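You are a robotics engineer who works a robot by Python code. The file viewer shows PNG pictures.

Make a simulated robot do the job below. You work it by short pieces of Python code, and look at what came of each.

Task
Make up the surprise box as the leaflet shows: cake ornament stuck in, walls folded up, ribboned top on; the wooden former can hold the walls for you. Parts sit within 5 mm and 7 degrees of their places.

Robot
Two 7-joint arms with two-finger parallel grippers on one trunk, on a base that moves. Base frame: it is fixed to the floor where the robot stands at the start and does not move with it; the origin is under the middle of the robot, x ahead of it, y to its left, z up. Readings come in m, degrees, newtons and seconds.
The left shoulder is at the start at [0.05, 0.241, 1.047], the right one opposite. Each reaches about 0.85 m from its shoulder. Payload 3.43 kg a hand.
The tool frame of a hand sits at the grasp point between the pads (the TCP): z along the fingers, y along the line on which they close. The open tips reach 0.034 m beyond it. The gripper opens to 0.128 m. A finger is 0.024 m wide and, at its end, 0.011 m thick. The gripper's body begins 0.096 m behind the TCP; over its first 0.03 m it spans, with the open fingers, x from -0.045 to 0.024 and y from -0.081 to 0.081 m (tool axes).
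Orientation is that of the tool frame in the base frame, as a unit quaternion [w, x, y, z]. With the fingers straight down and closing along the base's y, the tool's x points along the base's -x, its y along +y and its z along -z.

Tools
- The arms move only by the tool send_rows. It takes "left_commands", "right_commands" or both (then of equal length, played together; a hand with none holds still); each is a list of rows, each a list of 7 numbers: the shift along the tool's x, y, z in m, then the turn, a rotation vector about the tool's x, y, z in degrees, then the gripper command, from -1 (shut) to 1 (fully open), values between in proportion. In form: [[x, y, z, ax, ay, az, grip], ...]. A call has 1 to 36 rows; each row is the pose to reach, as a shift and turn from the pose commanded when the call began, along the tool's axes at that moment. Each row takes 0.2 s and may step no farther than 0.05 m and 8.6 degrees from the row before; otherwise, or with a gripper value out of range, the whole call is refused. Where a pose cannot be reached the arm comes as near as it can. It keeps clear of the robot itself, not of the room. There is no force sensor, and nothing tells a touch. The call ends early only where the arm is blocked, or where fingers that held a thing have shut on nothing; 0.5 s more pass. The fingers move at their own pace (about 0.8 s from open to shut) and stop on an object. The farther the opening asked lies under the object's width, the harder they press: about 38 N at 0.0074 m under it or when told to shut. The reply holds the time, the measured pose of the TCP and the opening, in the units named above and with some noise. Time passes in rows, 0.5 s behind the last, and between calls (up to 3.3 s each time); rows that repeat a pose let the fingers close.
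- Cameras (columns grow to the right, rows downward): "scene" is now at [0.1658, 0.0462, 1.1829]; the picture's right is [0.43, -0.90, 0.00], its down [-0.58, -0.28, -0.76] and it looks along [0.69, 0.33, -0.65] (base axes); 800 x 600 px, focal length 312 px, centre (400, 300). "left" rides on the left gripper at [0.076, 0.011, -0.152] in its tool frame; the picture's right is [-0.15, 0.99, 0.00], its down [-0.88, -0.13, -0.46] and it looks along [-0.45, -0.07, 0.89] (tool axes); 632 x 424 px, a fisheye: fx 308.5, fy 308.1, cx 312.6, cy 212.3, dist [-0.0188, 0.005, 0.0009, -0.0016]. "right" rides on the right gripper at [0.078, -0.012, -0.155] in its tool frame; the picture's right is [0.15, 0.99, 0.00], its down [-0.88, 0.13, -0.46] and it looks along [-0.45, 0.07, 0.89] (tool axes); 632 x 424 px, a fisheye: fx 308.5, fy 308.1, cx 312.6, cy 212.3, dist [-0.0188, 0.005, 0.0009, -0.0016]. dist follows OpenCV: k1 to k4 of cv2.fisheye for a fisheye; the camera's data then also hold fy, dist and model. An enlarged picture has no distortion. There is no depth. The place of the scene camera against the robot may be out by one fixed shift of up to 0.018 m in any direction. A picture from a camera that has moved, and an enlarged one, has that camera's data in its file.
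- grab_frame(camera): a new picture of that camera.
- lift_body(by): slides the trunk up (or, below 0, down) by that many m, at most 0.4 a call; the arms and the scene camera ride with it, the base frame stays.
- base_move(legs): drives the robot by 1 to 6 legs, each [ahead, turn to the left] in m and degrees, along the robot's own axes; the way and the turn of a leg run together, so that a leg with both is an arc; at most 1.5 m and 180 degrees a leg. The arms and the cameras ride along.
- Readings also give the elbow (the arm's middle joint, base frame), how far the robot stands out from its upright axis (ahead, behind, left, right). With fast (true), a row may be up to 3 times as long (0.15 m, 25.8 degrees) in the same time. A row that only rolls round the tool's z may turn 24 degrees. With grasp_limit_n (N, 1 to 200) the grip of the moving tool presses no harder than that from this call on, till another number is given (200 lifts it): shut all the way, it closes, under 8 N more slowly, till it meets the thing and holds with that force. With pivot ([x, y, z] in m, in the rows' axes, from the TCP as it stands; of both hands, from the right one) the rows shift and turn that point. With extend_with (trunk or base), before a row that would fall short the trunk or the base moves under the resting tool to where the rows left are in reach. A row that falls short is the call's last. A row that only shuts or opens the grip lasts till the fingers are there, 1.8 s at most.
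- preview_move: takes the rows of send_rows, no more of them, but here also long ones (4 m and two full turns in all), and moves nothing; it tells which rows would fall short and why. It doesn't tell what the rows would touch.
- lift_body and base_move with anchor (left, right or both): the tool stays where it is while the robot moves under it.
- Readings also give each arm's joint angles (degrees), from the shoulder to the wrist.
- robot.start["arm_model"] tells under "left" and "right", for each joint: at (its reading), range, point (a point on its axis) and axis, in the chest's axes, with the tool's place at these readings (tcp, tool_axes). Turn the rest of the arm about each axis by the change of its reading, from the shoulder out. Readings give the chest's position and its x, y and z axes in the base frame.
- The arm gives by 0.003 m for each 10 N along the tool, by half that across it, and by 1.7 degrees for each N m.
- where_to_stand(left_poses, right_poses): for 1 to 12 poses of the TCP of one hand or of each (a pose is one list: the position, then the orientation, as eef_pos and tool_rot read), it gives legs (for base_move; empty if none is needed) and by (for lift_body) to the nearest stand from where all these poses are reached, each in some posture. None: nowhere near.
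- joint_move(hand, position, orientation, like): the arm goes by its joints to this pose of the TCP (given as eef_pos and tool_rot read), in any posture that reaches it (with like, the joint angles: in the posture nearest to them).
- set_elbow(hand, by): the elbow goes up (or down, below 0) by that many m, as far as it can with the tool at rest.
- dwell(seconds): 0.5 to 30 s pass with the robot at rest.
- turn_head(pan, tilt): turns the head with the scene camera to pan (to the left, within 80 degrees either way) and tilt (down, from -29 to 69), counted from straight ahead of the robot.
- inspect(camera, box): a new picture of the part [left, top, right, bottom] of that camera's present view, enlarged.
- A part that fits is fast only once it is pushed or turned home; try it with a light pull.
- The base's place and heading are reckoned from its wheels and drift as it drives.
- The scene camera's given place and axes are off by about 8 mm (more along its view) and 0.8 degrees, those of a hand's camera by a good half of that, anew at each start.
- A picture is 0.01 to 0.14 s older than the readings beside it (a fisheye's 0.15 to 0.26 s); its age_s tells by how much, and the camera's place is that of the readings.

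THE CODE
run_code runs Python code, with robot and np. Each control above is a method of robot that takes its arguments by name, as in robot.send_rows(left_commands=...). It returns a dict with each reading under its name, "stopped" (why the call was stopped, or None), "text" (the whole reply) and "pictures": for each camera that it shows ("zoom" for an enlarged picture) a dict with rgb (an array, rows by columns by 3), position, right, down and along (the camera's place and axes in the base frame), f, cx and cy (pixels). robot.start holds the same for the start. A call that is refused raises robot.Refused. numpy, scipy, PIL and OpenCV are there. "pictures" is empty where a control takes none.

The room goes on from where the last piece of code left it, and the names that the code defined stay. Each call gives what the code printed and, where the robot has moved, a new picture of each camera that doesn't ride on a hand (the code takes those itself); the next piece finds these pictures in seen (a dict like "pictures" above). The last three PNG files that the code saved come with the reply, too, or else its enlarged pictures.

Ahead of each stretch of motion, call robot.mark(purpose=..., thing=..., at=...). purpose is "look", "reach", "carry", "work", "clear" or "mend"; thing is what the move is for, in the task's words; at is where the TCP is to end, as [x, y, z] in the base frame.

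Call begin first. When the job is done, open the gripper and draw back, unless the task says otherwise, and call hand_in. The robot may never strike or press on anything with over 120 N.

Request:
begin()

```text
The code runs in /workdir/runs/start0.
t: 0.0
left_eef_pos: [0.3736, 0.3812, 1.0185]
left_tool_rot: [0.001, -0.001, 1.0, 0.0]
left_width: 0.1279
left_joint angles: [-11.8, 121.3, 29.8, 103.3, 123.6, -96.5, 26.9]
left_elbow: [0.1031, 0.5037, 1.2102]
right_eef_pos: [0.3727, -0.0231, 1.0049]
right_tool_rot: [-0.001, 0.001, 1.0, 0.0]
right_width: 0.128
right_joint angles: [115.4, 17.1, -83.5, 97.0, -63.8, 100.1, -96.3]
right_elbow: [0.3225, -0.3113, 1.1788]
trunk travel left (down, up): [-0.218, 0.183]
robot x, y, heading: [0.0014, 0.0031, 0.1]
stands out: [0.42, 0.28, 0.573, 0.369]
chest position: [0.0007, -0.0002, 1.0471]
chest axes: [[1.0, 0.0, 0.0], [0.0, 1.0, 0.0], [0.0, 0.0, 1.0]]
head pan, tilt: [25.7, 40.4]
at 0 s; pictures: scene
```

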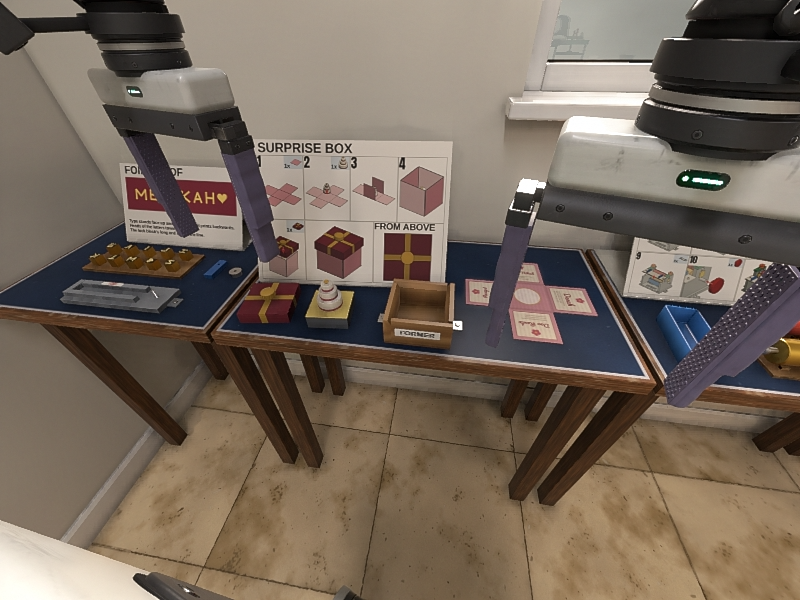

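```python
print(robot.start.keys())
print(robot.start['pictures']['scene'].keys())
p=robot.start['pictures']['scene']
print({k:v for k,v in p.items() if k!='rgb'})
r1=robot.inspect(camera='scene',box=[240,130,460,295])
r2=robot.inspect(camera='scene',box=[225,255,365,345])
r3=robot.inspect(camera='scene',box=[370,250,610,365])
print(r1['text'])
```

```text
dict_keys(['stopped', 'text', 't', 'left_eef_pos', 'left_tool_rot', 'left_width', 'left_joint angles', 'left_elbow', 'right_eef_pos', 'right_tool_rot', 'right_width', 'right_joint angles', 'right_elbow', 'trunk travel left (down, up)', 'robot x, y, heading', 'stands out', 'chest position', 'chest axes', 'head pan, tilt', 'pictures', 'arm_model'])
dict_keys(['position', 'right', 'down', 'along', 'f', 'cx', 'cy', 'age_s', 'rgb'])
{'position': array([0.1658, 0.0462, 1.1829]), 'right': array([ 0.4339, -0.9009,  0.    ]), 'down': array([-0.5843, -0.2814, -0.7612]), 'along': array([ 0.6858,  0.3303, -0.6486]), 'f': 311.8, 'cx': 400.0, 'cy': 300.0, 'age_s': 0.018}
3.64 times; it has an f, cx and cy of its own
at 0 s; pictures: 002_zoom.png, 003_zoom.png, 004_zoom.png
```

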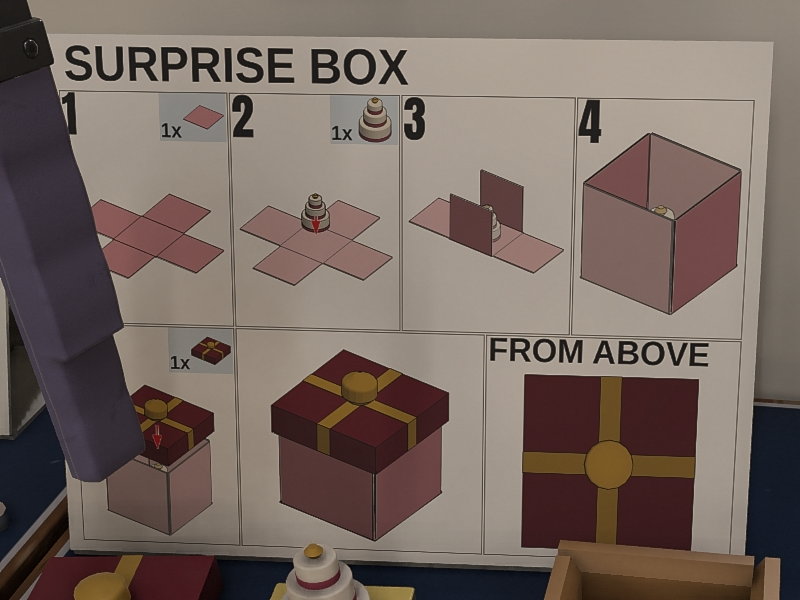

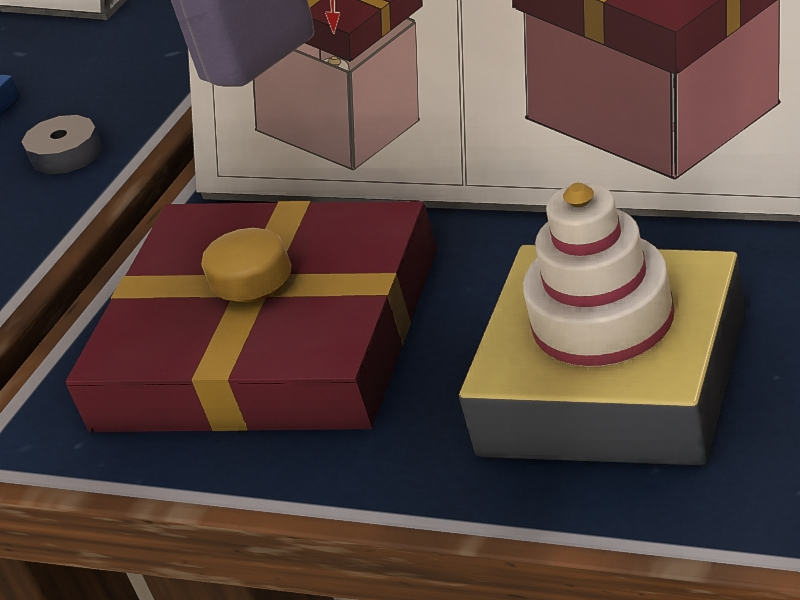

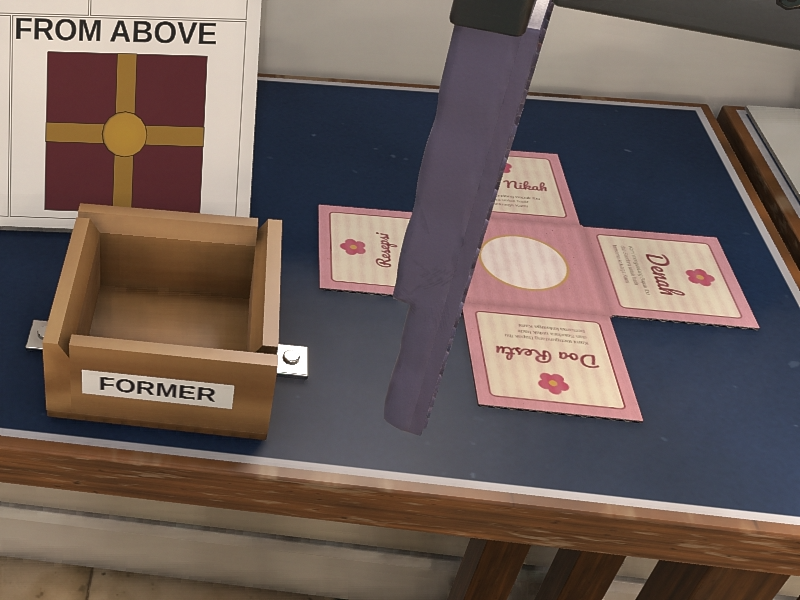

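```python
from PIL import Image
import cv2, pickle
def save(p,name,scale=1):
    im=Image.fromarray(p['rgb'] if isinstance(p,dict) else p)
    if scale!=1: im=im.resize((int(im.width*scale),int(im.height*scale)),Image.LANCZOS)
    im.save(name)
L0=robot.grab_frame(camera='left')['pictures']['left']
R0=robot.grab_frame(camera='right')['pictures']['right']
S0=robot.start['pictures']['scene']
for p in (L0,R0): print({k:v for k,v in p.items() if k!='rgb'})
save(L0,'L0.png',2);save(R0,'R0.png',2)
print(robot.start['arm_model'])
```

```text
{'position': array([0.2992, 0.3921, 1.1698]), 'right': array([1.470e-01, 9.891e-01, 7.000e-04]), 'down': array([ 0.8802, -0.131 ,  0.4562]), 'along': array([ 0.4514, -0.0664, -0.8899]), 'f': 308.5, 'cx': 312.6, 'cy': 212.3, 'fy': 308.1, 'dist': array([-0.0188,  0.005 ,  0.0009, -0.0016]), 'model': 'fisheye', 'age_s': 0.167}
{'position': array([ 0.2948, -0.0334,  1.1599]), 'right': array([-1.455e-01,  9.894e-01,  9.000e-04]), 'down': array([0.881 , 0.1291, 0.4551]), 'along': array([ 0.4501,  0.0669, -0.8904]), 'f': 308.5, 'cx': 312.6, 'cy': 212.3, 'fy': 308.1, 'dist': array([-0.0188,  0.005 ,  0.0009, -0.0016]), 'model': 'fisheye', 'age_s': 0.215}
{'left': {'at': [-11.8, 121.35, 29.75, 103.35, 123.62, -96.49, 26.9], 'range': [[-66.0, 170.0], [-23.0, 147.0], [-147.0, 147.0], [2.0, 144.0], [-164.0, 164.0], [-115.0, 115.0], [-172.0, 172.0]], 'point': [[0.05, 0.1767, 0.0], [0.05, 0.2411, 0.0], [0.0599, 0.3206, 0.0474], [0.1017, 0.5007, 0.1626], [0.1932, 0.4731, 0.1845], [0.3741, 0.3817, 0.2076], [0.3741, 0.3817, 0.1526]], 'axis': [[0.0, -1.0, 0.0], [0.9789, 0.0, -0.2045], [-0.1064, -0.854, -0.5092], [0.3342, 0.4516, -0.8273], [-0.8866, 0.4483, -0.1134], [-0.4512, -0.8924, -0.0002], [-0.0004, 0.0, 1.0]], 'slides': [False, False, False, False, False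, False, False], 'tcp': [0.3742, 0.3817, -0.0284], 'tool_axes': [[-1.0, -0.0014, -0.0004], [-0.0014, 1.0, 0.0], [0.0004, 0.0, -1.0]]}, 'right': {'at': [115.39, 17.1, -83.49, 97.01, -63.82, 100.12, -96.26], 'range': [[-66.0, 170.0], [-23.0, 147.0], [-147.0, 147.0], [2.0, 144.0], [-164.0, 164.0], [-115.0, 115.0], [-172.0, 172.0]], 'point': [[0.05, -0.1768, 0.0], [0.05, -0.2412, 0.0], [0.1303, -0.2685, 0.0381], [0.322, -0.3133, 0.1316], [0.35, -0.2229, 0.1572], [0.3721, -0.0233, 0.1931], [0.3722, -0.0233, 0.1381]], 'axis': [[0.0, -1.0, 0.0], [0.4288, 0.0, -0.9034], [0.8635, -0.294, 0.4099], [-0.4562, -0.1083, 0.8833], [0.1083, 0.9784, 0.1759], [-0.9939, 0.1101, -0.0004], [0.0004, 0.0002, -1.0]], 'slides': [False, False, False, False, False, False, False], 'tcp': [0.3722, -0.0232, -0.0429], 'tool_axes': [[-1.0, 0.0011, -0.0004], [0.0011, 1.0, 0.0002], [0.0004, 0.0002, -1.0]]}}
at 0 s; pictures: L0.png, R0.png
```

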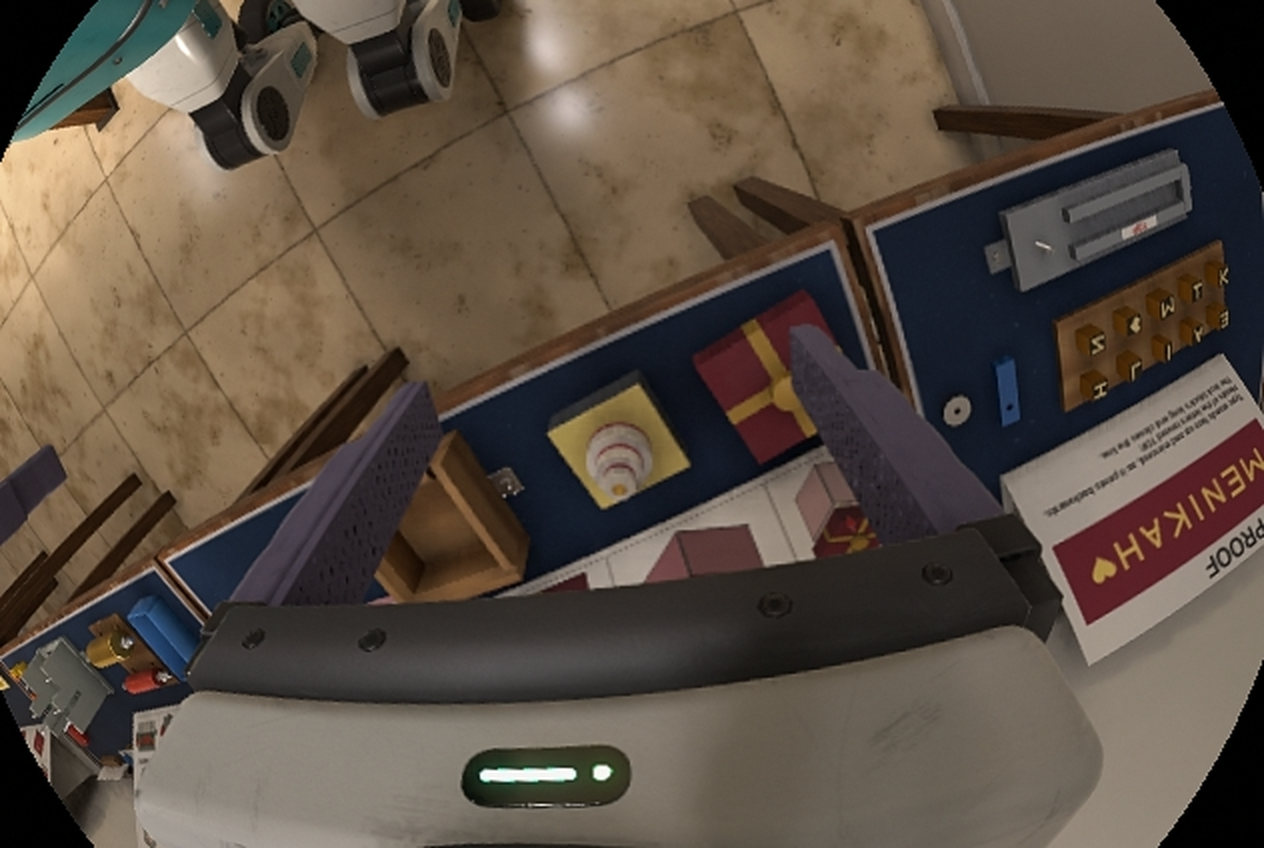

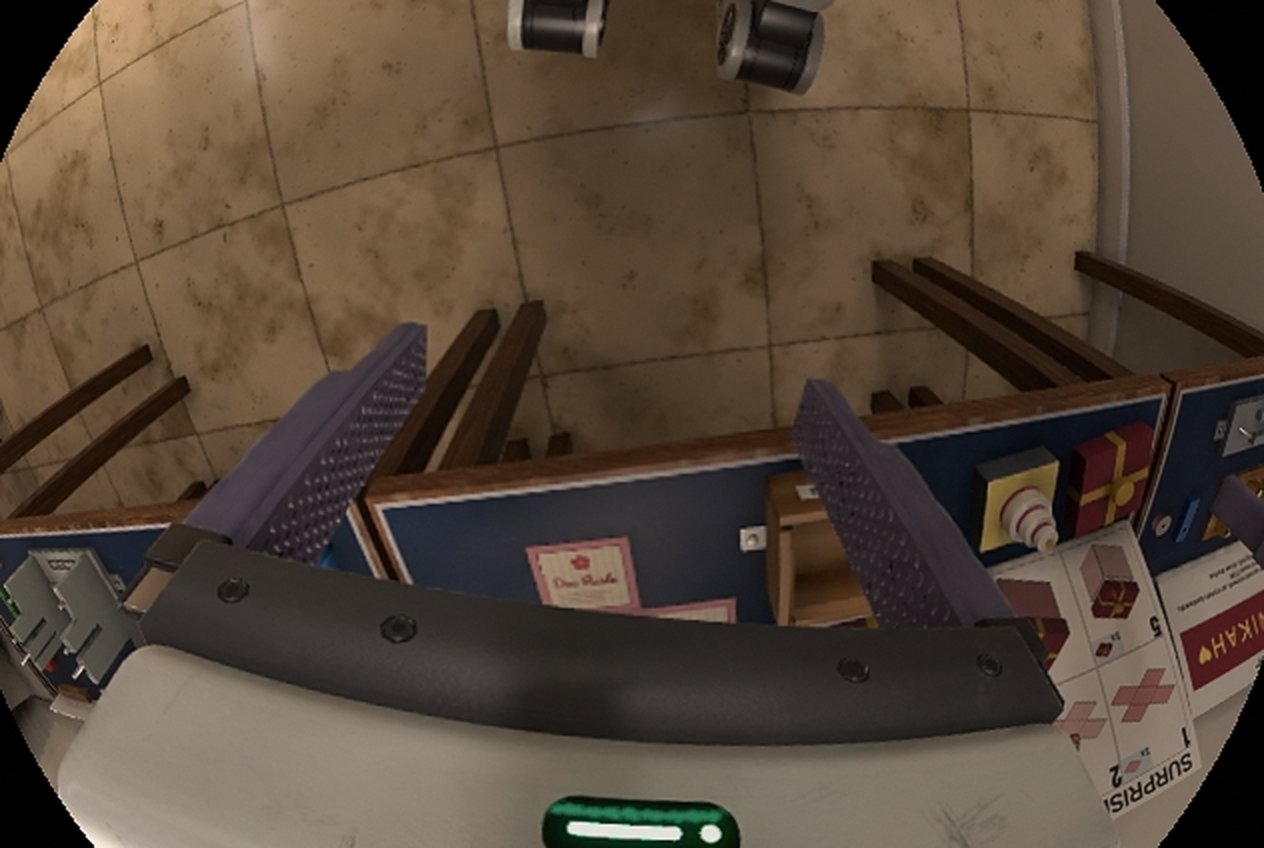

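```python
def zoom(cam,box):
    r=robot.inspect(camera=cam,box=box); return r['pictures']['zoom']
ZL1=zoom('left',[255,160,365,270])
ZL2=zoom('left',[170,200,280,310])
ZR1=zoom('right',[475,195,595,290])
for p in (ZL1,ZL2,ZR1): print(p['rgb'].shape,{k:v for k,v in p.items() if k!='rgb'})
ZS2=r2['pictures']['zoom'];ZS3=r3['pictures']['zoom'];ZS1=r1['pictures']['zoom']
for p in (ZS2,ZS3): print(p['rgb'].shape,{k:v for k,v in p.items() if k!='rgb'})
```

```text
(632, 632, 3) {'position': array([0.2992, 0.3921, 1.1698]), 'right': array([1.470e-01, 9.891e-01, 7.000e-04]), 'down': array([ 0.8802, -0.131 ,  0.4562]), 'along': array([ 0.4514, -0.0664, -0.8899]), 'f': 1727.2, 'cx': 330.9, 'cy': 300.0, 'age_s': 0.167}
(632, 632, 3) {'position': array([0.2992, 0.3921, 1.1698]), 'right': array([1.470e-01, 9.891e-01, 7.000e-04]), 'down': array([ 0.8802, -0.131 ,  0.4562]), 'along': array([ 0.4514, -0.0664, -0.8899]), 'f': 1524.4, 'cx': 793.9, 'cy': 76.5, 'age_s': 0.167}
(632, 632, 3) {'position': array([ 0.2948, -0.0334,  1.1599]), 'right': array([-1.455e-01,  9.894e-01,  9.000e-04]), 'down': array([0.881 , 0.1291, 0.4551]), 'along': array([ 0.4501,  0.0669, -0.8904]), 'f': 790.7, 'cx': -463.0, 'cy': 197.3, 'age_s': 0.215}
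(600, 800, 3) {'position': array([0.1658, 0.0462, 1.1829]), 'right': array([ 0.4339, -0.9009,  0.    ]), 'down': array([-0.5843, -0.2814, -0.7612]), 'along': array([ 0.6858,  0.3303, -0.6486]), 'f': 1781.6, 'cx': 1000.0, 'cy': 300.0, 'age_s': 0.018}
(600, 800, 3) {'position': array([0.1658, 0.0462, 1.1829]), 'right': array([ 0.4339, -0.9009,  0.    ]), 'down': array([-0.5843, -0.2814, -0.7612]), 'along': array([ 0.6858,  0.3303, -0.6486]), 'f': 1039.3, 'cx': 100.0, 'cy': 275.0, 'age_s': 0.018}
at 0 s; pictures: 007_zoom.png, 008_zoom.png, 009_zoom.png
```

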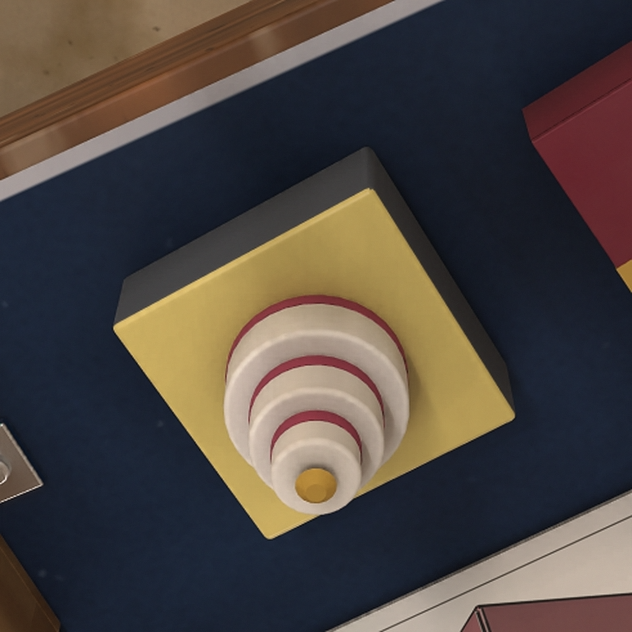

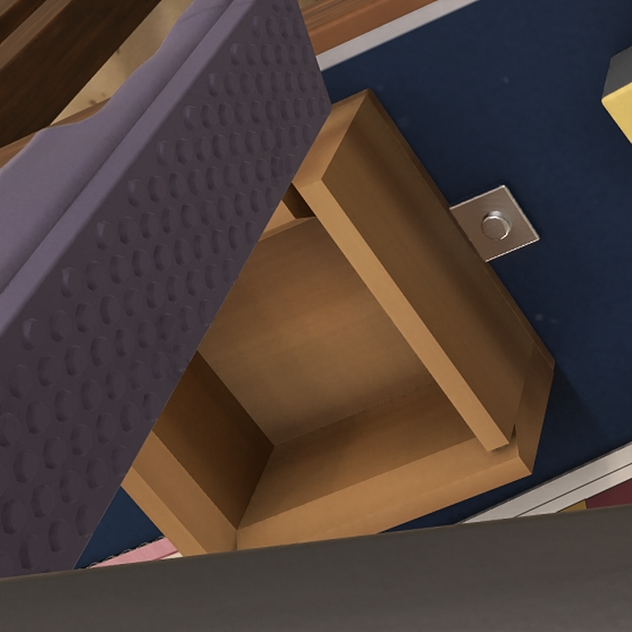

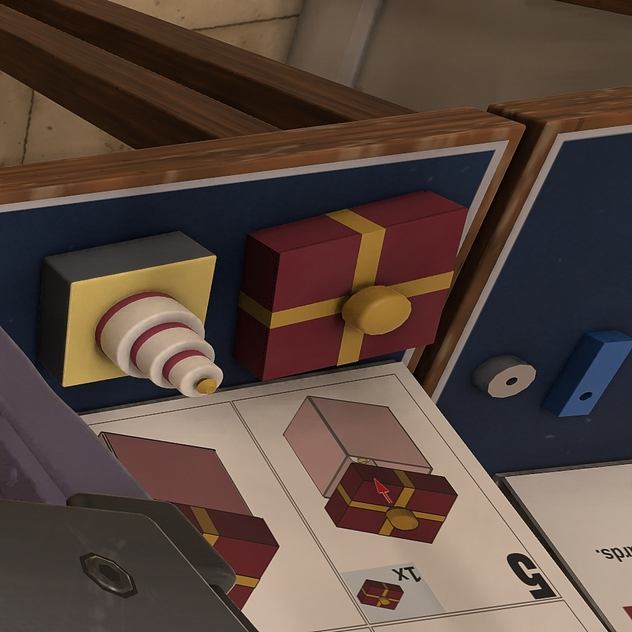

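```python
np.set_printoptions(precision=4,suppress=True,linewidth=160)
def ray(p,u,v):
    if p.get('model')=='fisheye':
        K=np.array([[p['f'],0,p['cx']],[0,p['fy'],p['cy']],[0,0,1.]])
        x,y=cv2.fisheye.undistortPoints(np.array([[[u,v]]],float),K,np.array(p['dist'],float)).ravel()
    else:
        x=(u-p['cx'])/p['f'];y=(v-p['cy'])/p['f']
    d=np.array(p['right'])*x+np.array(p['down'])*y+np.array(p['along'])
    return np.array(p['position']),d/np.linalg.norm(d)
def proj(p,X):
    X=np.atleast_2d(X)-np.array(p['position'])
    c=np.stack([X@p['right'],X@p['down'],X@p['along']],1)
    if p.get('model')=='fisheye':
        K=np.array([[p['f'],0,p['cx']],[0,p['fy'],p['cy']],[0,0,1.]])
        return cv2.fisheye.distortPoints((c[:,:2]/c[:,2:])[None],K,np.array(p['dist'],float))[0]
    return c[:,:2]/c[:,2:]*p['f']+[p['cx'],p['cy']]
def tri(*obs):
    A=np.zeros((3,3));b=np.zeros(3);rs=[ray(*o) for o in obs]
    for o,d in rs:
        M=np.eye(3)-np.outer(d,d);A+=M;b+=M@o
    X=np.linalg.solve(A,b)
    return X,np.array([np.linalg.norm(np.cross(X-o,d)) for o,d in rs])
def onz(p,u,v,z):
    o,d=ray(p,u,v);return o+d*(z-o[2])/d[2]
print('stand FL',tri((ZS2,460,396),(ZL1,372,188),(ZR1,215,257)))
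print('stand FR',tri((ZS2,697,405),(ZL1,114,327),(ZR1,69,283)))
print('stand BR',tri((ZS2,738,253),(ZL1,270,540),(ZR1,63,387)))
print('stand BL',tri((ZS2,522,245),(ZL1,515,418)))
print('stand FL bot',tri((ZS2,477,456),(ZL1,369,147),(ZR1,179,231)))
print('stand FR bot',tri((ZS2,704,464),(ZL1,125,279),(ZR1,45,257)))
print('cake top',tri((ZS2,578,190),(ZL1,315,487),(ZR1,208,387)))
print('lid FR top',tri((ZS2,357,380),(ZL1,531,140),(ZR1,279,254)))
print('lid FR bot',tri((ZS2,371,428),(ZL1,523,110),(ZR1,247,234)))
print('lid FL top',tri((ZS2,67,382),(ZR1,468,209)))
print('lid BR top',tri((ZS2,423,201),(ZR1,261,381)))
print('lid BL top',tri((ZS2,165,205),(ZR1,434,343)))
print('knob top',tri((ZS2,245,252),(ZR1,382,312)))
print('former BL top outer',tri((ZS3,80,204),(ZL2,532,474)))
print('former FL bot',tri((ZS3,48,415),(ZL2,368,89)))
print('former tab screw',tri((ZS3,41,331),(ZL2,495,227)))
```

```text
stand FL (array([0.4665, 0.3789, 0.7846]), array([0.0055, 0.0013, 0.0046]))
stand FR (array([0.4963, 0.3085, 0.7826]), array([0.006 , 0.0015, 0.0052]))
stand BR (array([0.5669, 0.3371, 0.784 ]), array([0.006 , 0.0021, 0.005 ]))
stand BL (array([0.5286, 0.4051, 0.7965]), array([0.0002, 0.0002]))
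stand FL bot (array([0.4664, 0.3786, 0.757 ]), array([0.0056, 0.0011, 0.0047]))
stand FR bot (array([0.4951, 0.3087, 0.7568]), array([0.0057, 0.0011, 0.005 ]))
cake top (array([0.5152, 0.3578, 0.84  ]), array([0.006, 0.002, 0.005]))
lid FR top (array([0.4616, 0.4185, 0.7798]), array([0.0054, 0.0013, 0.0044]))
lid FR bot (array([0.4618, 0.4189, 0.7574]), array([0.0057, 0.0013, 0.0047]))
lid FL top (array([0.4281, 0.5264, 0.7631]), array([0.0032, 0.0032]))
lid BR top (array([0.5668, 0.4886, 0.757 ]), array([0.0043, 0.0043]))
lid BL top (array([0.5204, 0.5766, 0.7587]), array([0.0035, 0.0035]))
knob top (array([0.4935, 0.502 , 0.7795]), array([0.0046, 0.0046]))
former BL top outer (array([0.5986, 0.2687, 0.8206]), array([0.0019, 0.0019]))
former FL bot (array([0.4911, 0.2344, 0.7642]), array([0.0008, 0.0008]))
former tab screw (array([0.5388, 0.2636, 0.7735]), array([0.0006, 0.0006]))
at 0 s; pictures: none, as the robot has not moved
```

```python
z=0.765
for n,uv in dict(ctr=(524,263),frontL=(478,405),frontR=(643,421),rightF=(759,328),rightB=(717,237),backR=(557,154),leftB=(319,205),leftF=(319,289),cFR=(611,316),cBR=(581,225),cFL=(464,304)).items():
    print(n,onz(ZS3,*uv,z))
for n,uv in dict(fFL=(48,415),fFR=(266,439),leafBR=(-100,0)).items():
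    print(n,onz(ZS3,*uv,z))
print('leaflet bottom',onz(ZS1,70,551,z),onz(ZS1,555,568,z))
print('table',[onz(S0,*uv,z) for uv in [(213,333),(655,382),(590,250)]])
ZS4=zoom('scene',[365,265,475,355])
ZR2=zoom('right',[355,225,455,320])
ZR3=zoom('right',[255,250,375,325])
```

```text
ctr [0.7338 0.024  0.765 ]
frontL [0.5987 0.0279 0.765 ]
frontR [ 0.6251 -0.0533  0.765 ]
rightF [ 0.7319 -0.109   0.765 ]
rightB [ 0.8153 -0.0846  0.765 ]
backR [0.8708 0.0215 0.765 ]
leftB [0.7371 0.1577 0.765 ]
leftF [0.6538 0.1329 0.765 ]
cFR [ 0.7053 -0.03    0.765 ]
cBR [ 0.7904 -0.0037  0.765 ]
cFL [0.6783 0.0505 0.765 ]
fFL [0.4915 0.234  0.765 ]
fFR [0.5262 0.1234 0.765 ]
leafBR [0.8731 0.5865 0.765 ]
leaflet bottom [0.529  0.5681 0.765 ] [0.6425 0.2936 0.765 ]
table [array([0.3743, 0.5281, 0.765 ]), array([ 0.6025, -0.1904,  0.765 ]), array([ 0.9943, -0.0915,  0.765 ])]
at 0 s; pictures: 010_zoom.png, 011_zoom.png, 012_zoom.png
```

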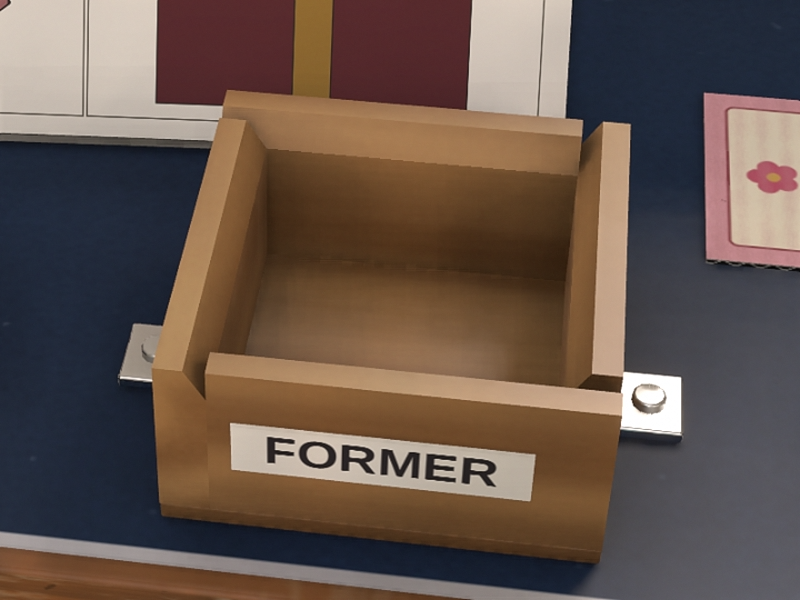

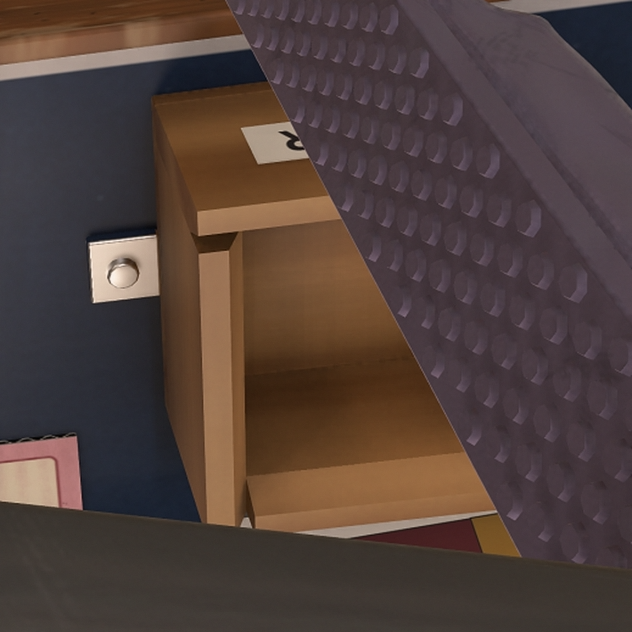

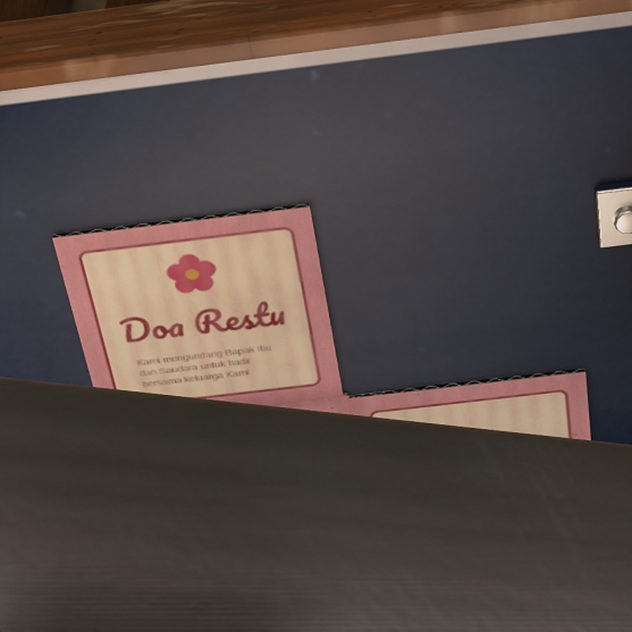

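```python
from scipy.spatial.transform import Rotation as Rot, Slerp
def q2R(q): return Rot.from_quat([q[1],q[2],q[3],q[0]])
def R2q(R): x,y,z,w=R.as_quat(); return [w,x,y,z]
DOWN=Rot.from_matrix(np.diag([-1.,1,-1]))
def down(yaw): return Rot.from_euler('z',yaw,degrees=True)*DOWN
def mkrows(p0,R0,poses):
    return [list(map(float,list(R0.inv().apply(np.array(p)-p0))+list((R0.inv()*R).as_rotvec(degrees=True))+[g])) for p,R,g in poses]
p0=np.array(robot.start['left_eef_pos']);Rl0=q2R(robot.start['left_tool_rot'])
way=[(0.515,0.357,0.93),(0.515,0.357,0.84),(0.515,0.357,0.91),(0.565,0.197,0.92),(0.734,0.024,0.88),(0.734,0.024,0.815),(0.734,0.024,0.96),(0.565,0.197,0.96),(0.565,0.197,0.82),(0.565,0.197,0.93),(0.487,0.487,0.92),(0.487,0.487,0.815),(0.487,0.487,0.93),(0.565,0.197,0.93),(0.565,0.197,0.88)]
print(robot.where_to_stand(left_poses=[list(w)+R2q(down(17.6)) for w in [way[i] for i in (0,1,5,6,7,8,10,11)]])['text'])
def arc(d,t):
    a=np.radians(t)
    return np.array([d,0,0]) if abs(a)<1e-6 else np.array([d*np.sin(a)/a,d*(1-np.cos(a))/a,0])
for d,t in [(0.18,0),(0.15,-12),(0.13,-15),(0.12,-10)]:
    c=arc(d,t);Rb=Rot.from_euler('z',t,degrees=True)
    poses=[(Rb.inv().apply(np.array(w)-c),down(17.6-t),1) for w in way]
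    print(d,t,'Lhand',c+Rb.apply(p0),'Rhand',c+Rb.apply(robot.start['right_eef_pos']))
    print(robot.preview_move(left_commands=mkrows(p0,Rl0,poses))['text'])
# leaflet plane
A=onz(ZS1,70,551,z);B=onz(ZS1,555,568,z);e=(B-A)/np.linalg.norm(B-A)
BR=onz(ZS3,256,243,z);print(BR)
o,d=ray(ZS1,773,42);s=((BR-o)@e)/(d@e);print('leaflet top right',o+s*d)
```

```text
legs: [[0.0, -33.7], [0.2704, 0.0], [0.0, 33.7]]
by: 0.0
0.18 0 Lhand [0.5536 0.3812 1.0185] Rhand [ 0.5527 -0.0231  1.0049]
left hand would fall short: row 5, 6, 7, 8 (row 5: joint 1, 2 at its end (1 is at the shoulder); short by 0.154 m and 0.0 degrees; another posture of the arm reaches the last pose; with extend_with the robot looks for a place from which the rows are in reach)
0.15 -12 Lhand [0.5936 0.2795 1.0185] Rhand [ 0.5087 -0.1157  1.0049]
every row is in reach
0.13 -15 Lhand [0.5881 0.2546 1.0185] Rhand [ 0.4825 -0.1357  1.0049]
every row is in reach
0.12 -10 Lhand [0.5535 0.3001 1.0185] Rhand [ 0.4824 -0.0979  1.0049]
left hand would fall short: row 5, 6, 7, 8, 13 (row 5: joint 1, 2 at its end (1 is at the shoulder); short by 0.094 m and 0.0 degrees; another posture of the arm reaches the last pose; with extend_with the robot looks for a place from which the rows are in reach)
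[0.6798 0.1824 0.765 ]
leaflet top right [0.8656 0.2592 1.0095]
at 0 s; pictures: scene
```

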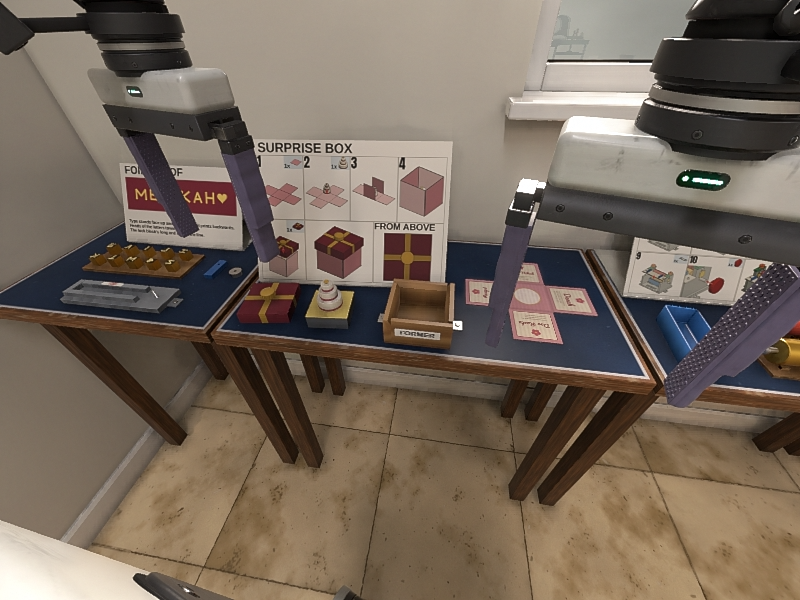

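```python
for d,t in [(0.15,-12),(0.15,-15),(0.16,-18),(0.18,-15),(0.14,-20)]:
    c=arc(d,t);Rb=Rot.from_euler('z',t,degrees=True)
    print(d,t,'Lhand',c+Rb.apply(p0),'Rhand',c+Rb.apply(robot.start['right_eef_pos']),'shoulder',c+Rb.apply([0.05,0.241,1.047]),'head',c+Rb.apply([0.166,0.046,1.18]))
    for off in [(0,0),(0.02,-0.03),(0.03,-0.06)]:
        w2=[np.array(w)+(np.array([*off,0]) if w[1]<0.3 else 0) for w in way]
        poses=[(Rb.inv().apply(np.array(w)-c),down(17.6-t),1) for w in w2]
        print('  ',off,robot.preview_move(left_commands=mkrows(p0,Rl0,poses))['text'])
```

```text
0.15 -12 Lhand [0.5936 0.2795 1.0185] Rhand [ 0.5087 -0.1157  1.0049] shoulder [0.2479 0.2097 1.047 ] head [ 0.3208 -0.0052  1.18  ]
   (0, 0) every row is in reach
   (0.02, -0.03) every row is in reach
   (0.03, -0.06) every row is in reach
0.15 -15 Lhand [0.6078 0.252  1.0185] Rhand [ 0.5023 -0.1383  1.0049] shoulder [0.259  0.2003 1.047 ] head [ 0.3205 -0.0181  1.18  ]
   (0, 0) every row is in reach
   (0.02, -0.03) every row is in reach
   (0.03, -0.06) every row is in reach
0.16 -18 Lhand [0.6305 0.2222 1.0185] Rhand [ 0.5047 -0.1621  1.0049] shoulder [0.2794 0.1888 1.047 ] head [ 0.3295 -0.0325  1.18  ]
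   (0, 0) every row is in reach
   (0.02, -0.03) every row is in reach
   (0.03, -0.06) every row is in reach
0.18 -15 Lhand [0.6375 0.2481 1.0185] Rhand [ 0.532  -0.1422  1.0049] shoulder [0.2886 0.1964 1.047 ] head [ 0.3502 -0.022   1.18  ]
   (0, 0) every row is in reach
   (0.02, -0.03) every row is in reach
   (0.03, -0.06) every row is in reach
0.14 -20 Lhand [0.6186 0.2062 1.0185] Rhand [ 0.4795 -0.1734  1.0049] shoulder [0.2666 0.1852 1.047 ] head [ 0.3089 -0.0377  1.18  ]
   (0, 0) every row is in reach
   (0.02, -0.03) every row is in reach
   (0.03, -0.06) every row is in reach
at 0 s; pictures: scene
```

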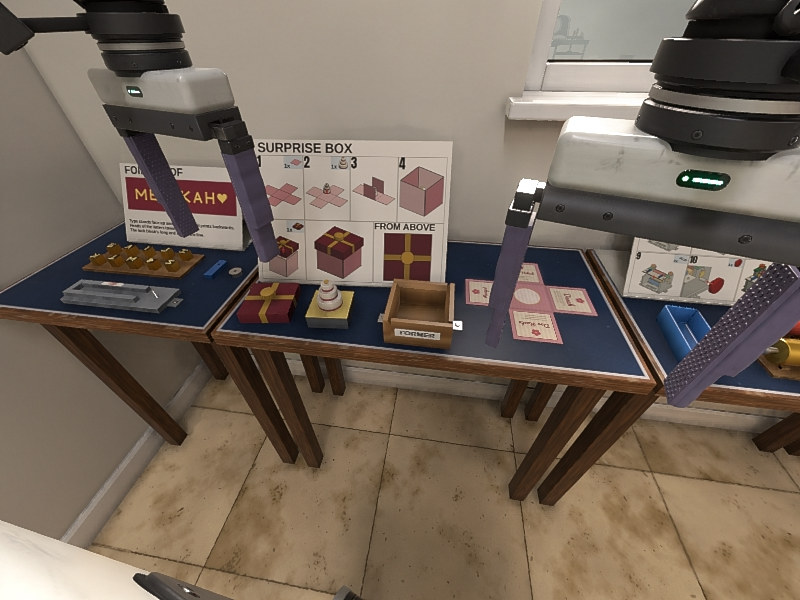

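```python
robot.mark(purpose='reach',thing='cake ornament',at=[0.608,0.252,1.018])
st=robot.base_move(legs=[[0.15,-15]])
print(st['text'])
L1=robot.grab_frame(camera='left')['pictures']['left']
R1=robot.grab_frame(camera='right')['pictures']['right']
save(L1,'L1.png',2);save(R1,'R1.png',2)
```

```text
t: 1.7
left_eef_pos: [0.6089, 0.2522, 1.0185]
left_tool_rot: [0.001, 0.13, 0.992, 0.0]
left_width: 0.1279
left_joint angles: [-11.8, 121.4, 29.7, 103.3, 123.6, -96.5, 26.9]
left_elbow: [0.3759, 0.4393, 1.2106]
right_eef_pos: [0.5014, -0.1363, 1.0042]
right_tool_rot: [0.0, 0.13, 0.991, 0.001]
right_width: 0.128
right_joint angles: [115.4, 17.1, -83.5, 97.0, -63.8, 100.1, -96.2]
right_elbow: [0.3775, -0.4025, 1.1796]
trunk travel left (down, up): [-0.218, 0.183]
robot x, y, heading: [0.1482, -0.0196, -14.9]
stands out: [0.42, 0.28, 0.573, 0.369]
chest position: [0.149, -0.017, 1.0469]
chest axes: [[0.9661, -0.2581, 0.0002], [0.2581, 0.9661, -0.0001], [-0.0001, 0.0001, 1.0]]
head pan, tilt: [25.7, 40.4]
at 2 s; pictures: scene, L1.png, R1.png
```

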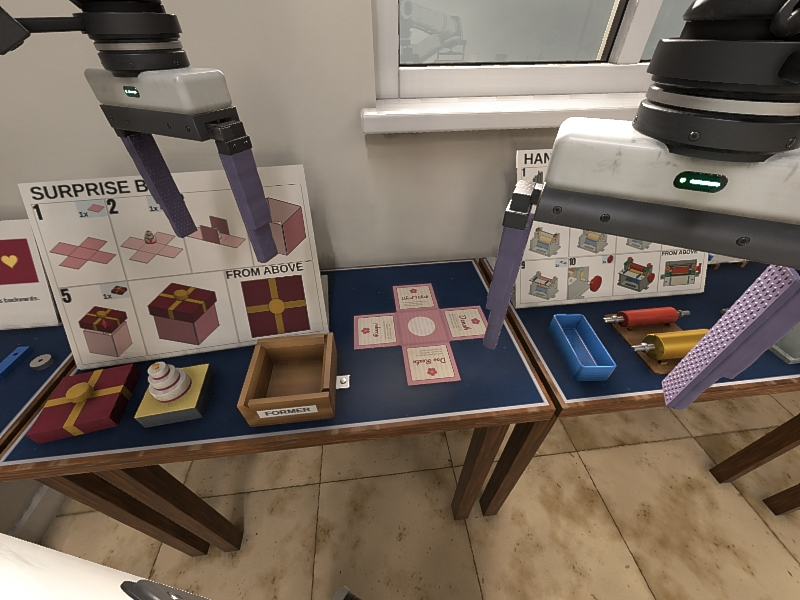

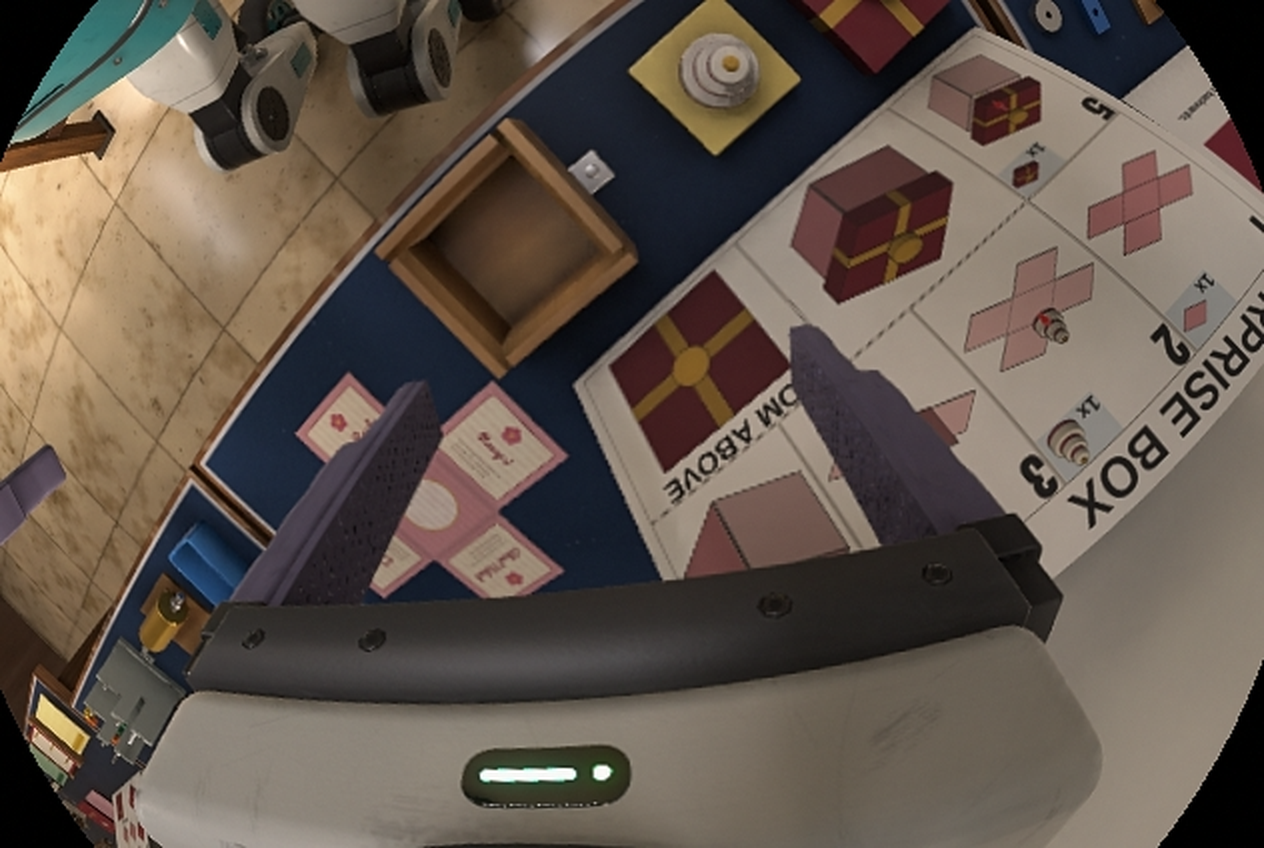

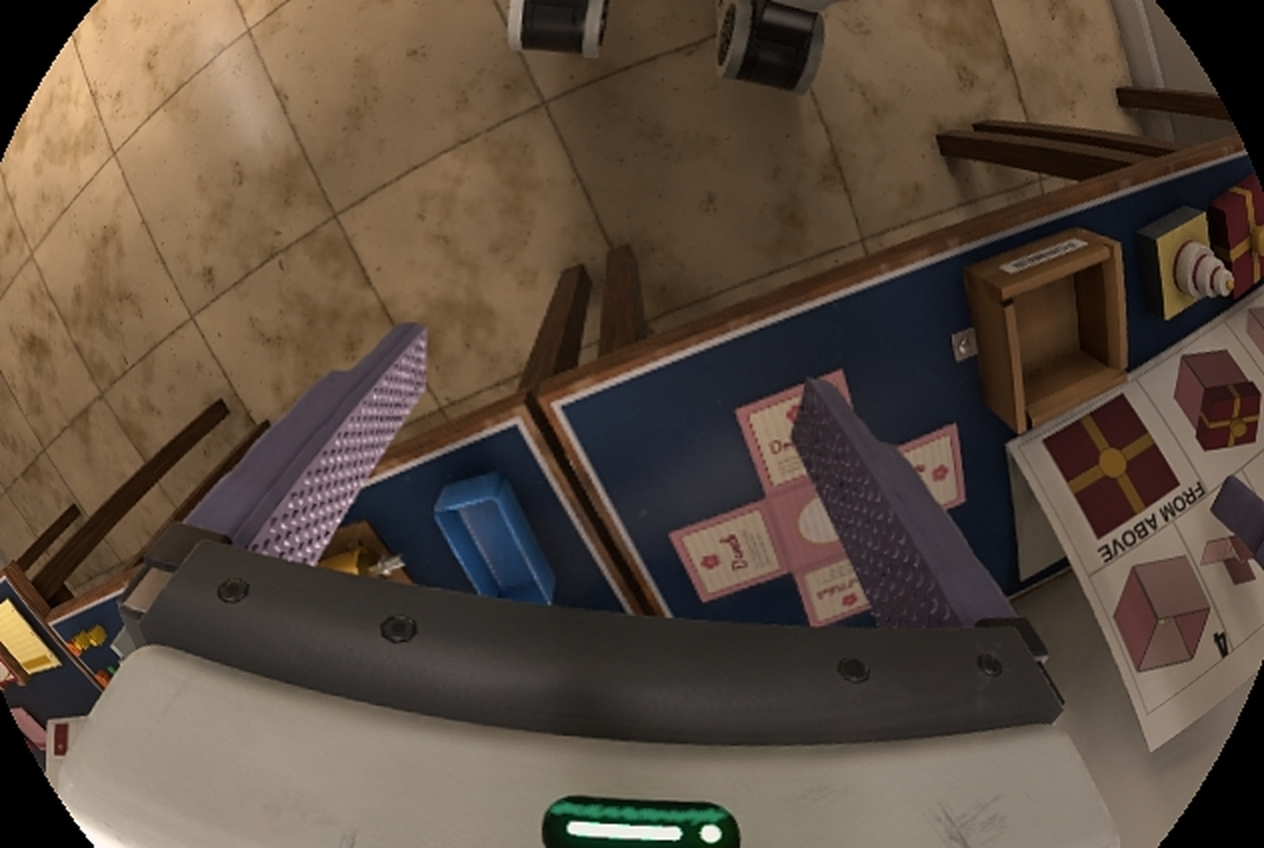

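```python
S1=seen['scene']
st1=st
A1=zoom('left',[185,55,325,195])   # former
A2=zoom('left',[308,0,408,90])     # cake
A3=zoom('left',[140,175,290,310])  # card
for p in (L1,A1,A2,A3): print({k:v for k,v in p.items() if k!='rgb'})
rr=robot.grab_frame(camera='left');print(rr.keys(),rr['text'])
```

```text
{'position': array([0.5385, 0.2836, 1.1702]), 'right': array([ 0.3955,  0.9184, -0.0001]), 'down': array([ 0.8172, -0.3519,  0.4565]), 'along': array([ 0.4192, -0.1807, -0.8898]), 'f': 308.5, 'cx': 312.6, 'cy': 212.3, 'fy': 308.1, 'dist': array([-0.0188,  0.005 ,  0.0009, -0.0016]), 'model': 'fisheye', 'age_s': 0.19}
{'position': array([0.5385, 0.2836, 1.1702]), 'right': array([ 0.3955,  0.9184, -0.0001]), 'down': array([ 0.8172, -0.3519,  0.4565]), 'along': array([ 0.4192, -0.1807, -0.8898]), 'f': 1151.0, 'cx': 572.7, 'cy': 696.6, 'age_s': 0.19}
{'position': array([0.5385, 0.2836, 1.1702]), 'right': array([ 0.3955,  0.9184, -0.0001]), 'down': array([ 0.8172, -0.3519,  0.4565]), 'along': array([ 0.4192, -0.1807, -0.8898]), 'f': 1402.0, 'cx': 54.3, 'cy': 1221.2, 'age_s': 0.19}
{'position': array([0.5385, 0.2836, 1.1702]), 'right': array([ 0.3955,  0.9184, -0.0001]), 'down': array([ 0.8172, -0.3519,  0.4565]), 'along': array([ 0.4192, -0.1807, -0.8898]), 'f': 1081.5, 'cx': 711.6, 'cy': 188.2, 'age_s': 0.19}
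dict_keys(['stopped', 'text', 'taken', 'pictures']) taken
at 2 s; pictures: 039_zoom.png, 040_zoom.png, 041_zoom.png
```

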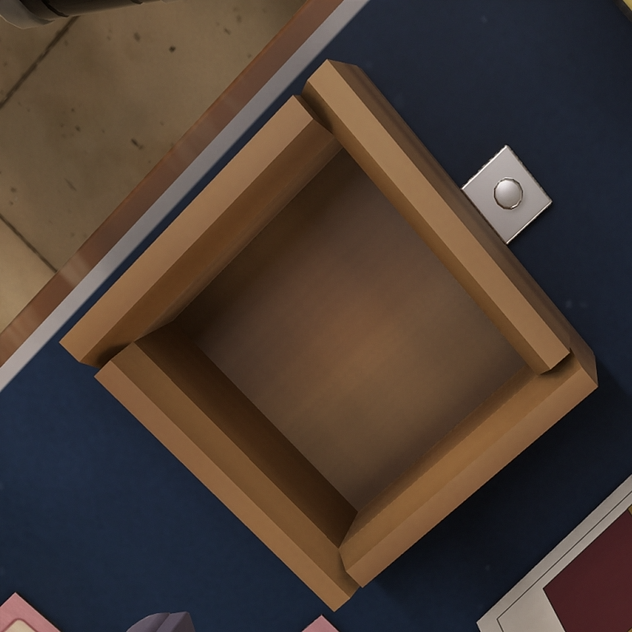

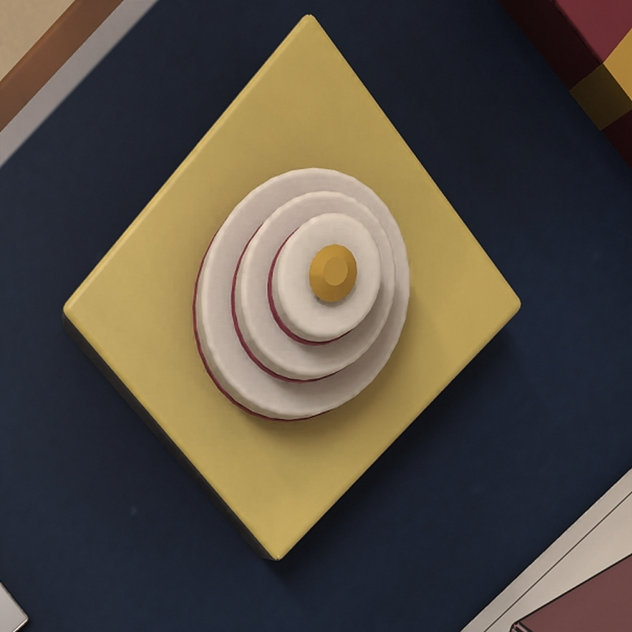

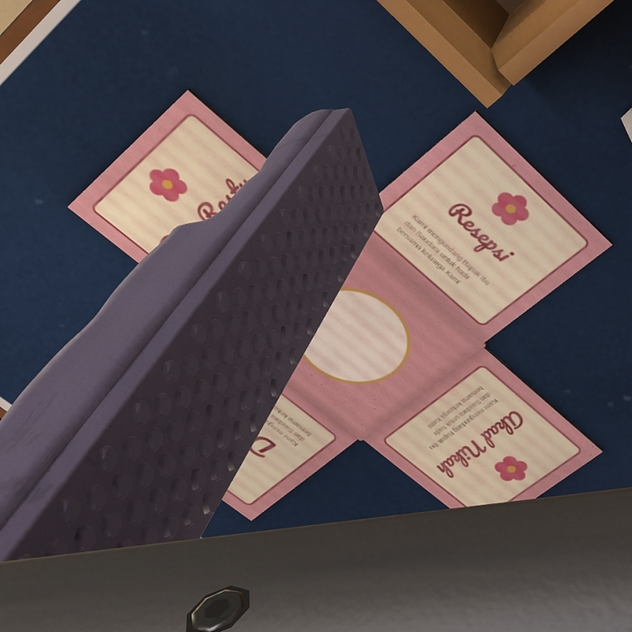

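```python
B1=zoom('scene',[220,328,360,433])   # former
B2=zoom('scene',[20,330,220,480])     # cake, lid
B3=zoom('scene',[345,278,497,392])  # card
for p in (S1,B1,B2,B3): print({k:v for k,v in p.items() if k!='rgb'})
```

```text
{'position': array([ 0.3206, -0.0165,  1.183 ]), 'right': array([ 0.1867, -0.9824,  0.0001]), 'down': array([-0.6371, -0.1212, -0.7612]), 'along': array([ 0.7479,  0.142 , -0.6485]), 'f': 311.8, 'cx': 400.0, 'cy': 300.0, 'age_s': 0.041}
{'position': array([ 0.3206, -0.0165,  1.183 ]), 'right': array([ 0.1867, -0.9824,  0.0001]), 'down': array([-0.6371, -0.1212, -0.7612]), 'along': array([ 0.7479,  0.142 , -0.6485]), 'f': 1781.6, 'cx': 1028.6, 'cy': -160.0, 'age_s': 0.041}
{'position': array([ 0.3206, -0.0165,  1.183 ]), 'right': array([ 0.1867, -0.9824,  0.0001]), 'down': array([-0.6371, -0.1212, -0.7612]), 'along': array([ 0.7479,  0.142 , -0.6485]), 'f': 1247.1, 'cx': 1520.0, 'cy': -120.0, 'age_s': 0.041}
{'position': array([ 0.3206, -0.0165,  1.183 ]), 'right': array([ 0.1867, -0.9824,  0.0001]), 'down': array([-0.6371, -0.1212, -0.7612]), 'along': array([ 0.7479,  0.142 , -0.6485]), 'f': 1640.9, 'cx': 289.5, 'cy': 115.8, 'age_s': 0.041}
at 2 s; pictures: 043_zoom.png, 044_zoom.png, 045_zoom.png
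```

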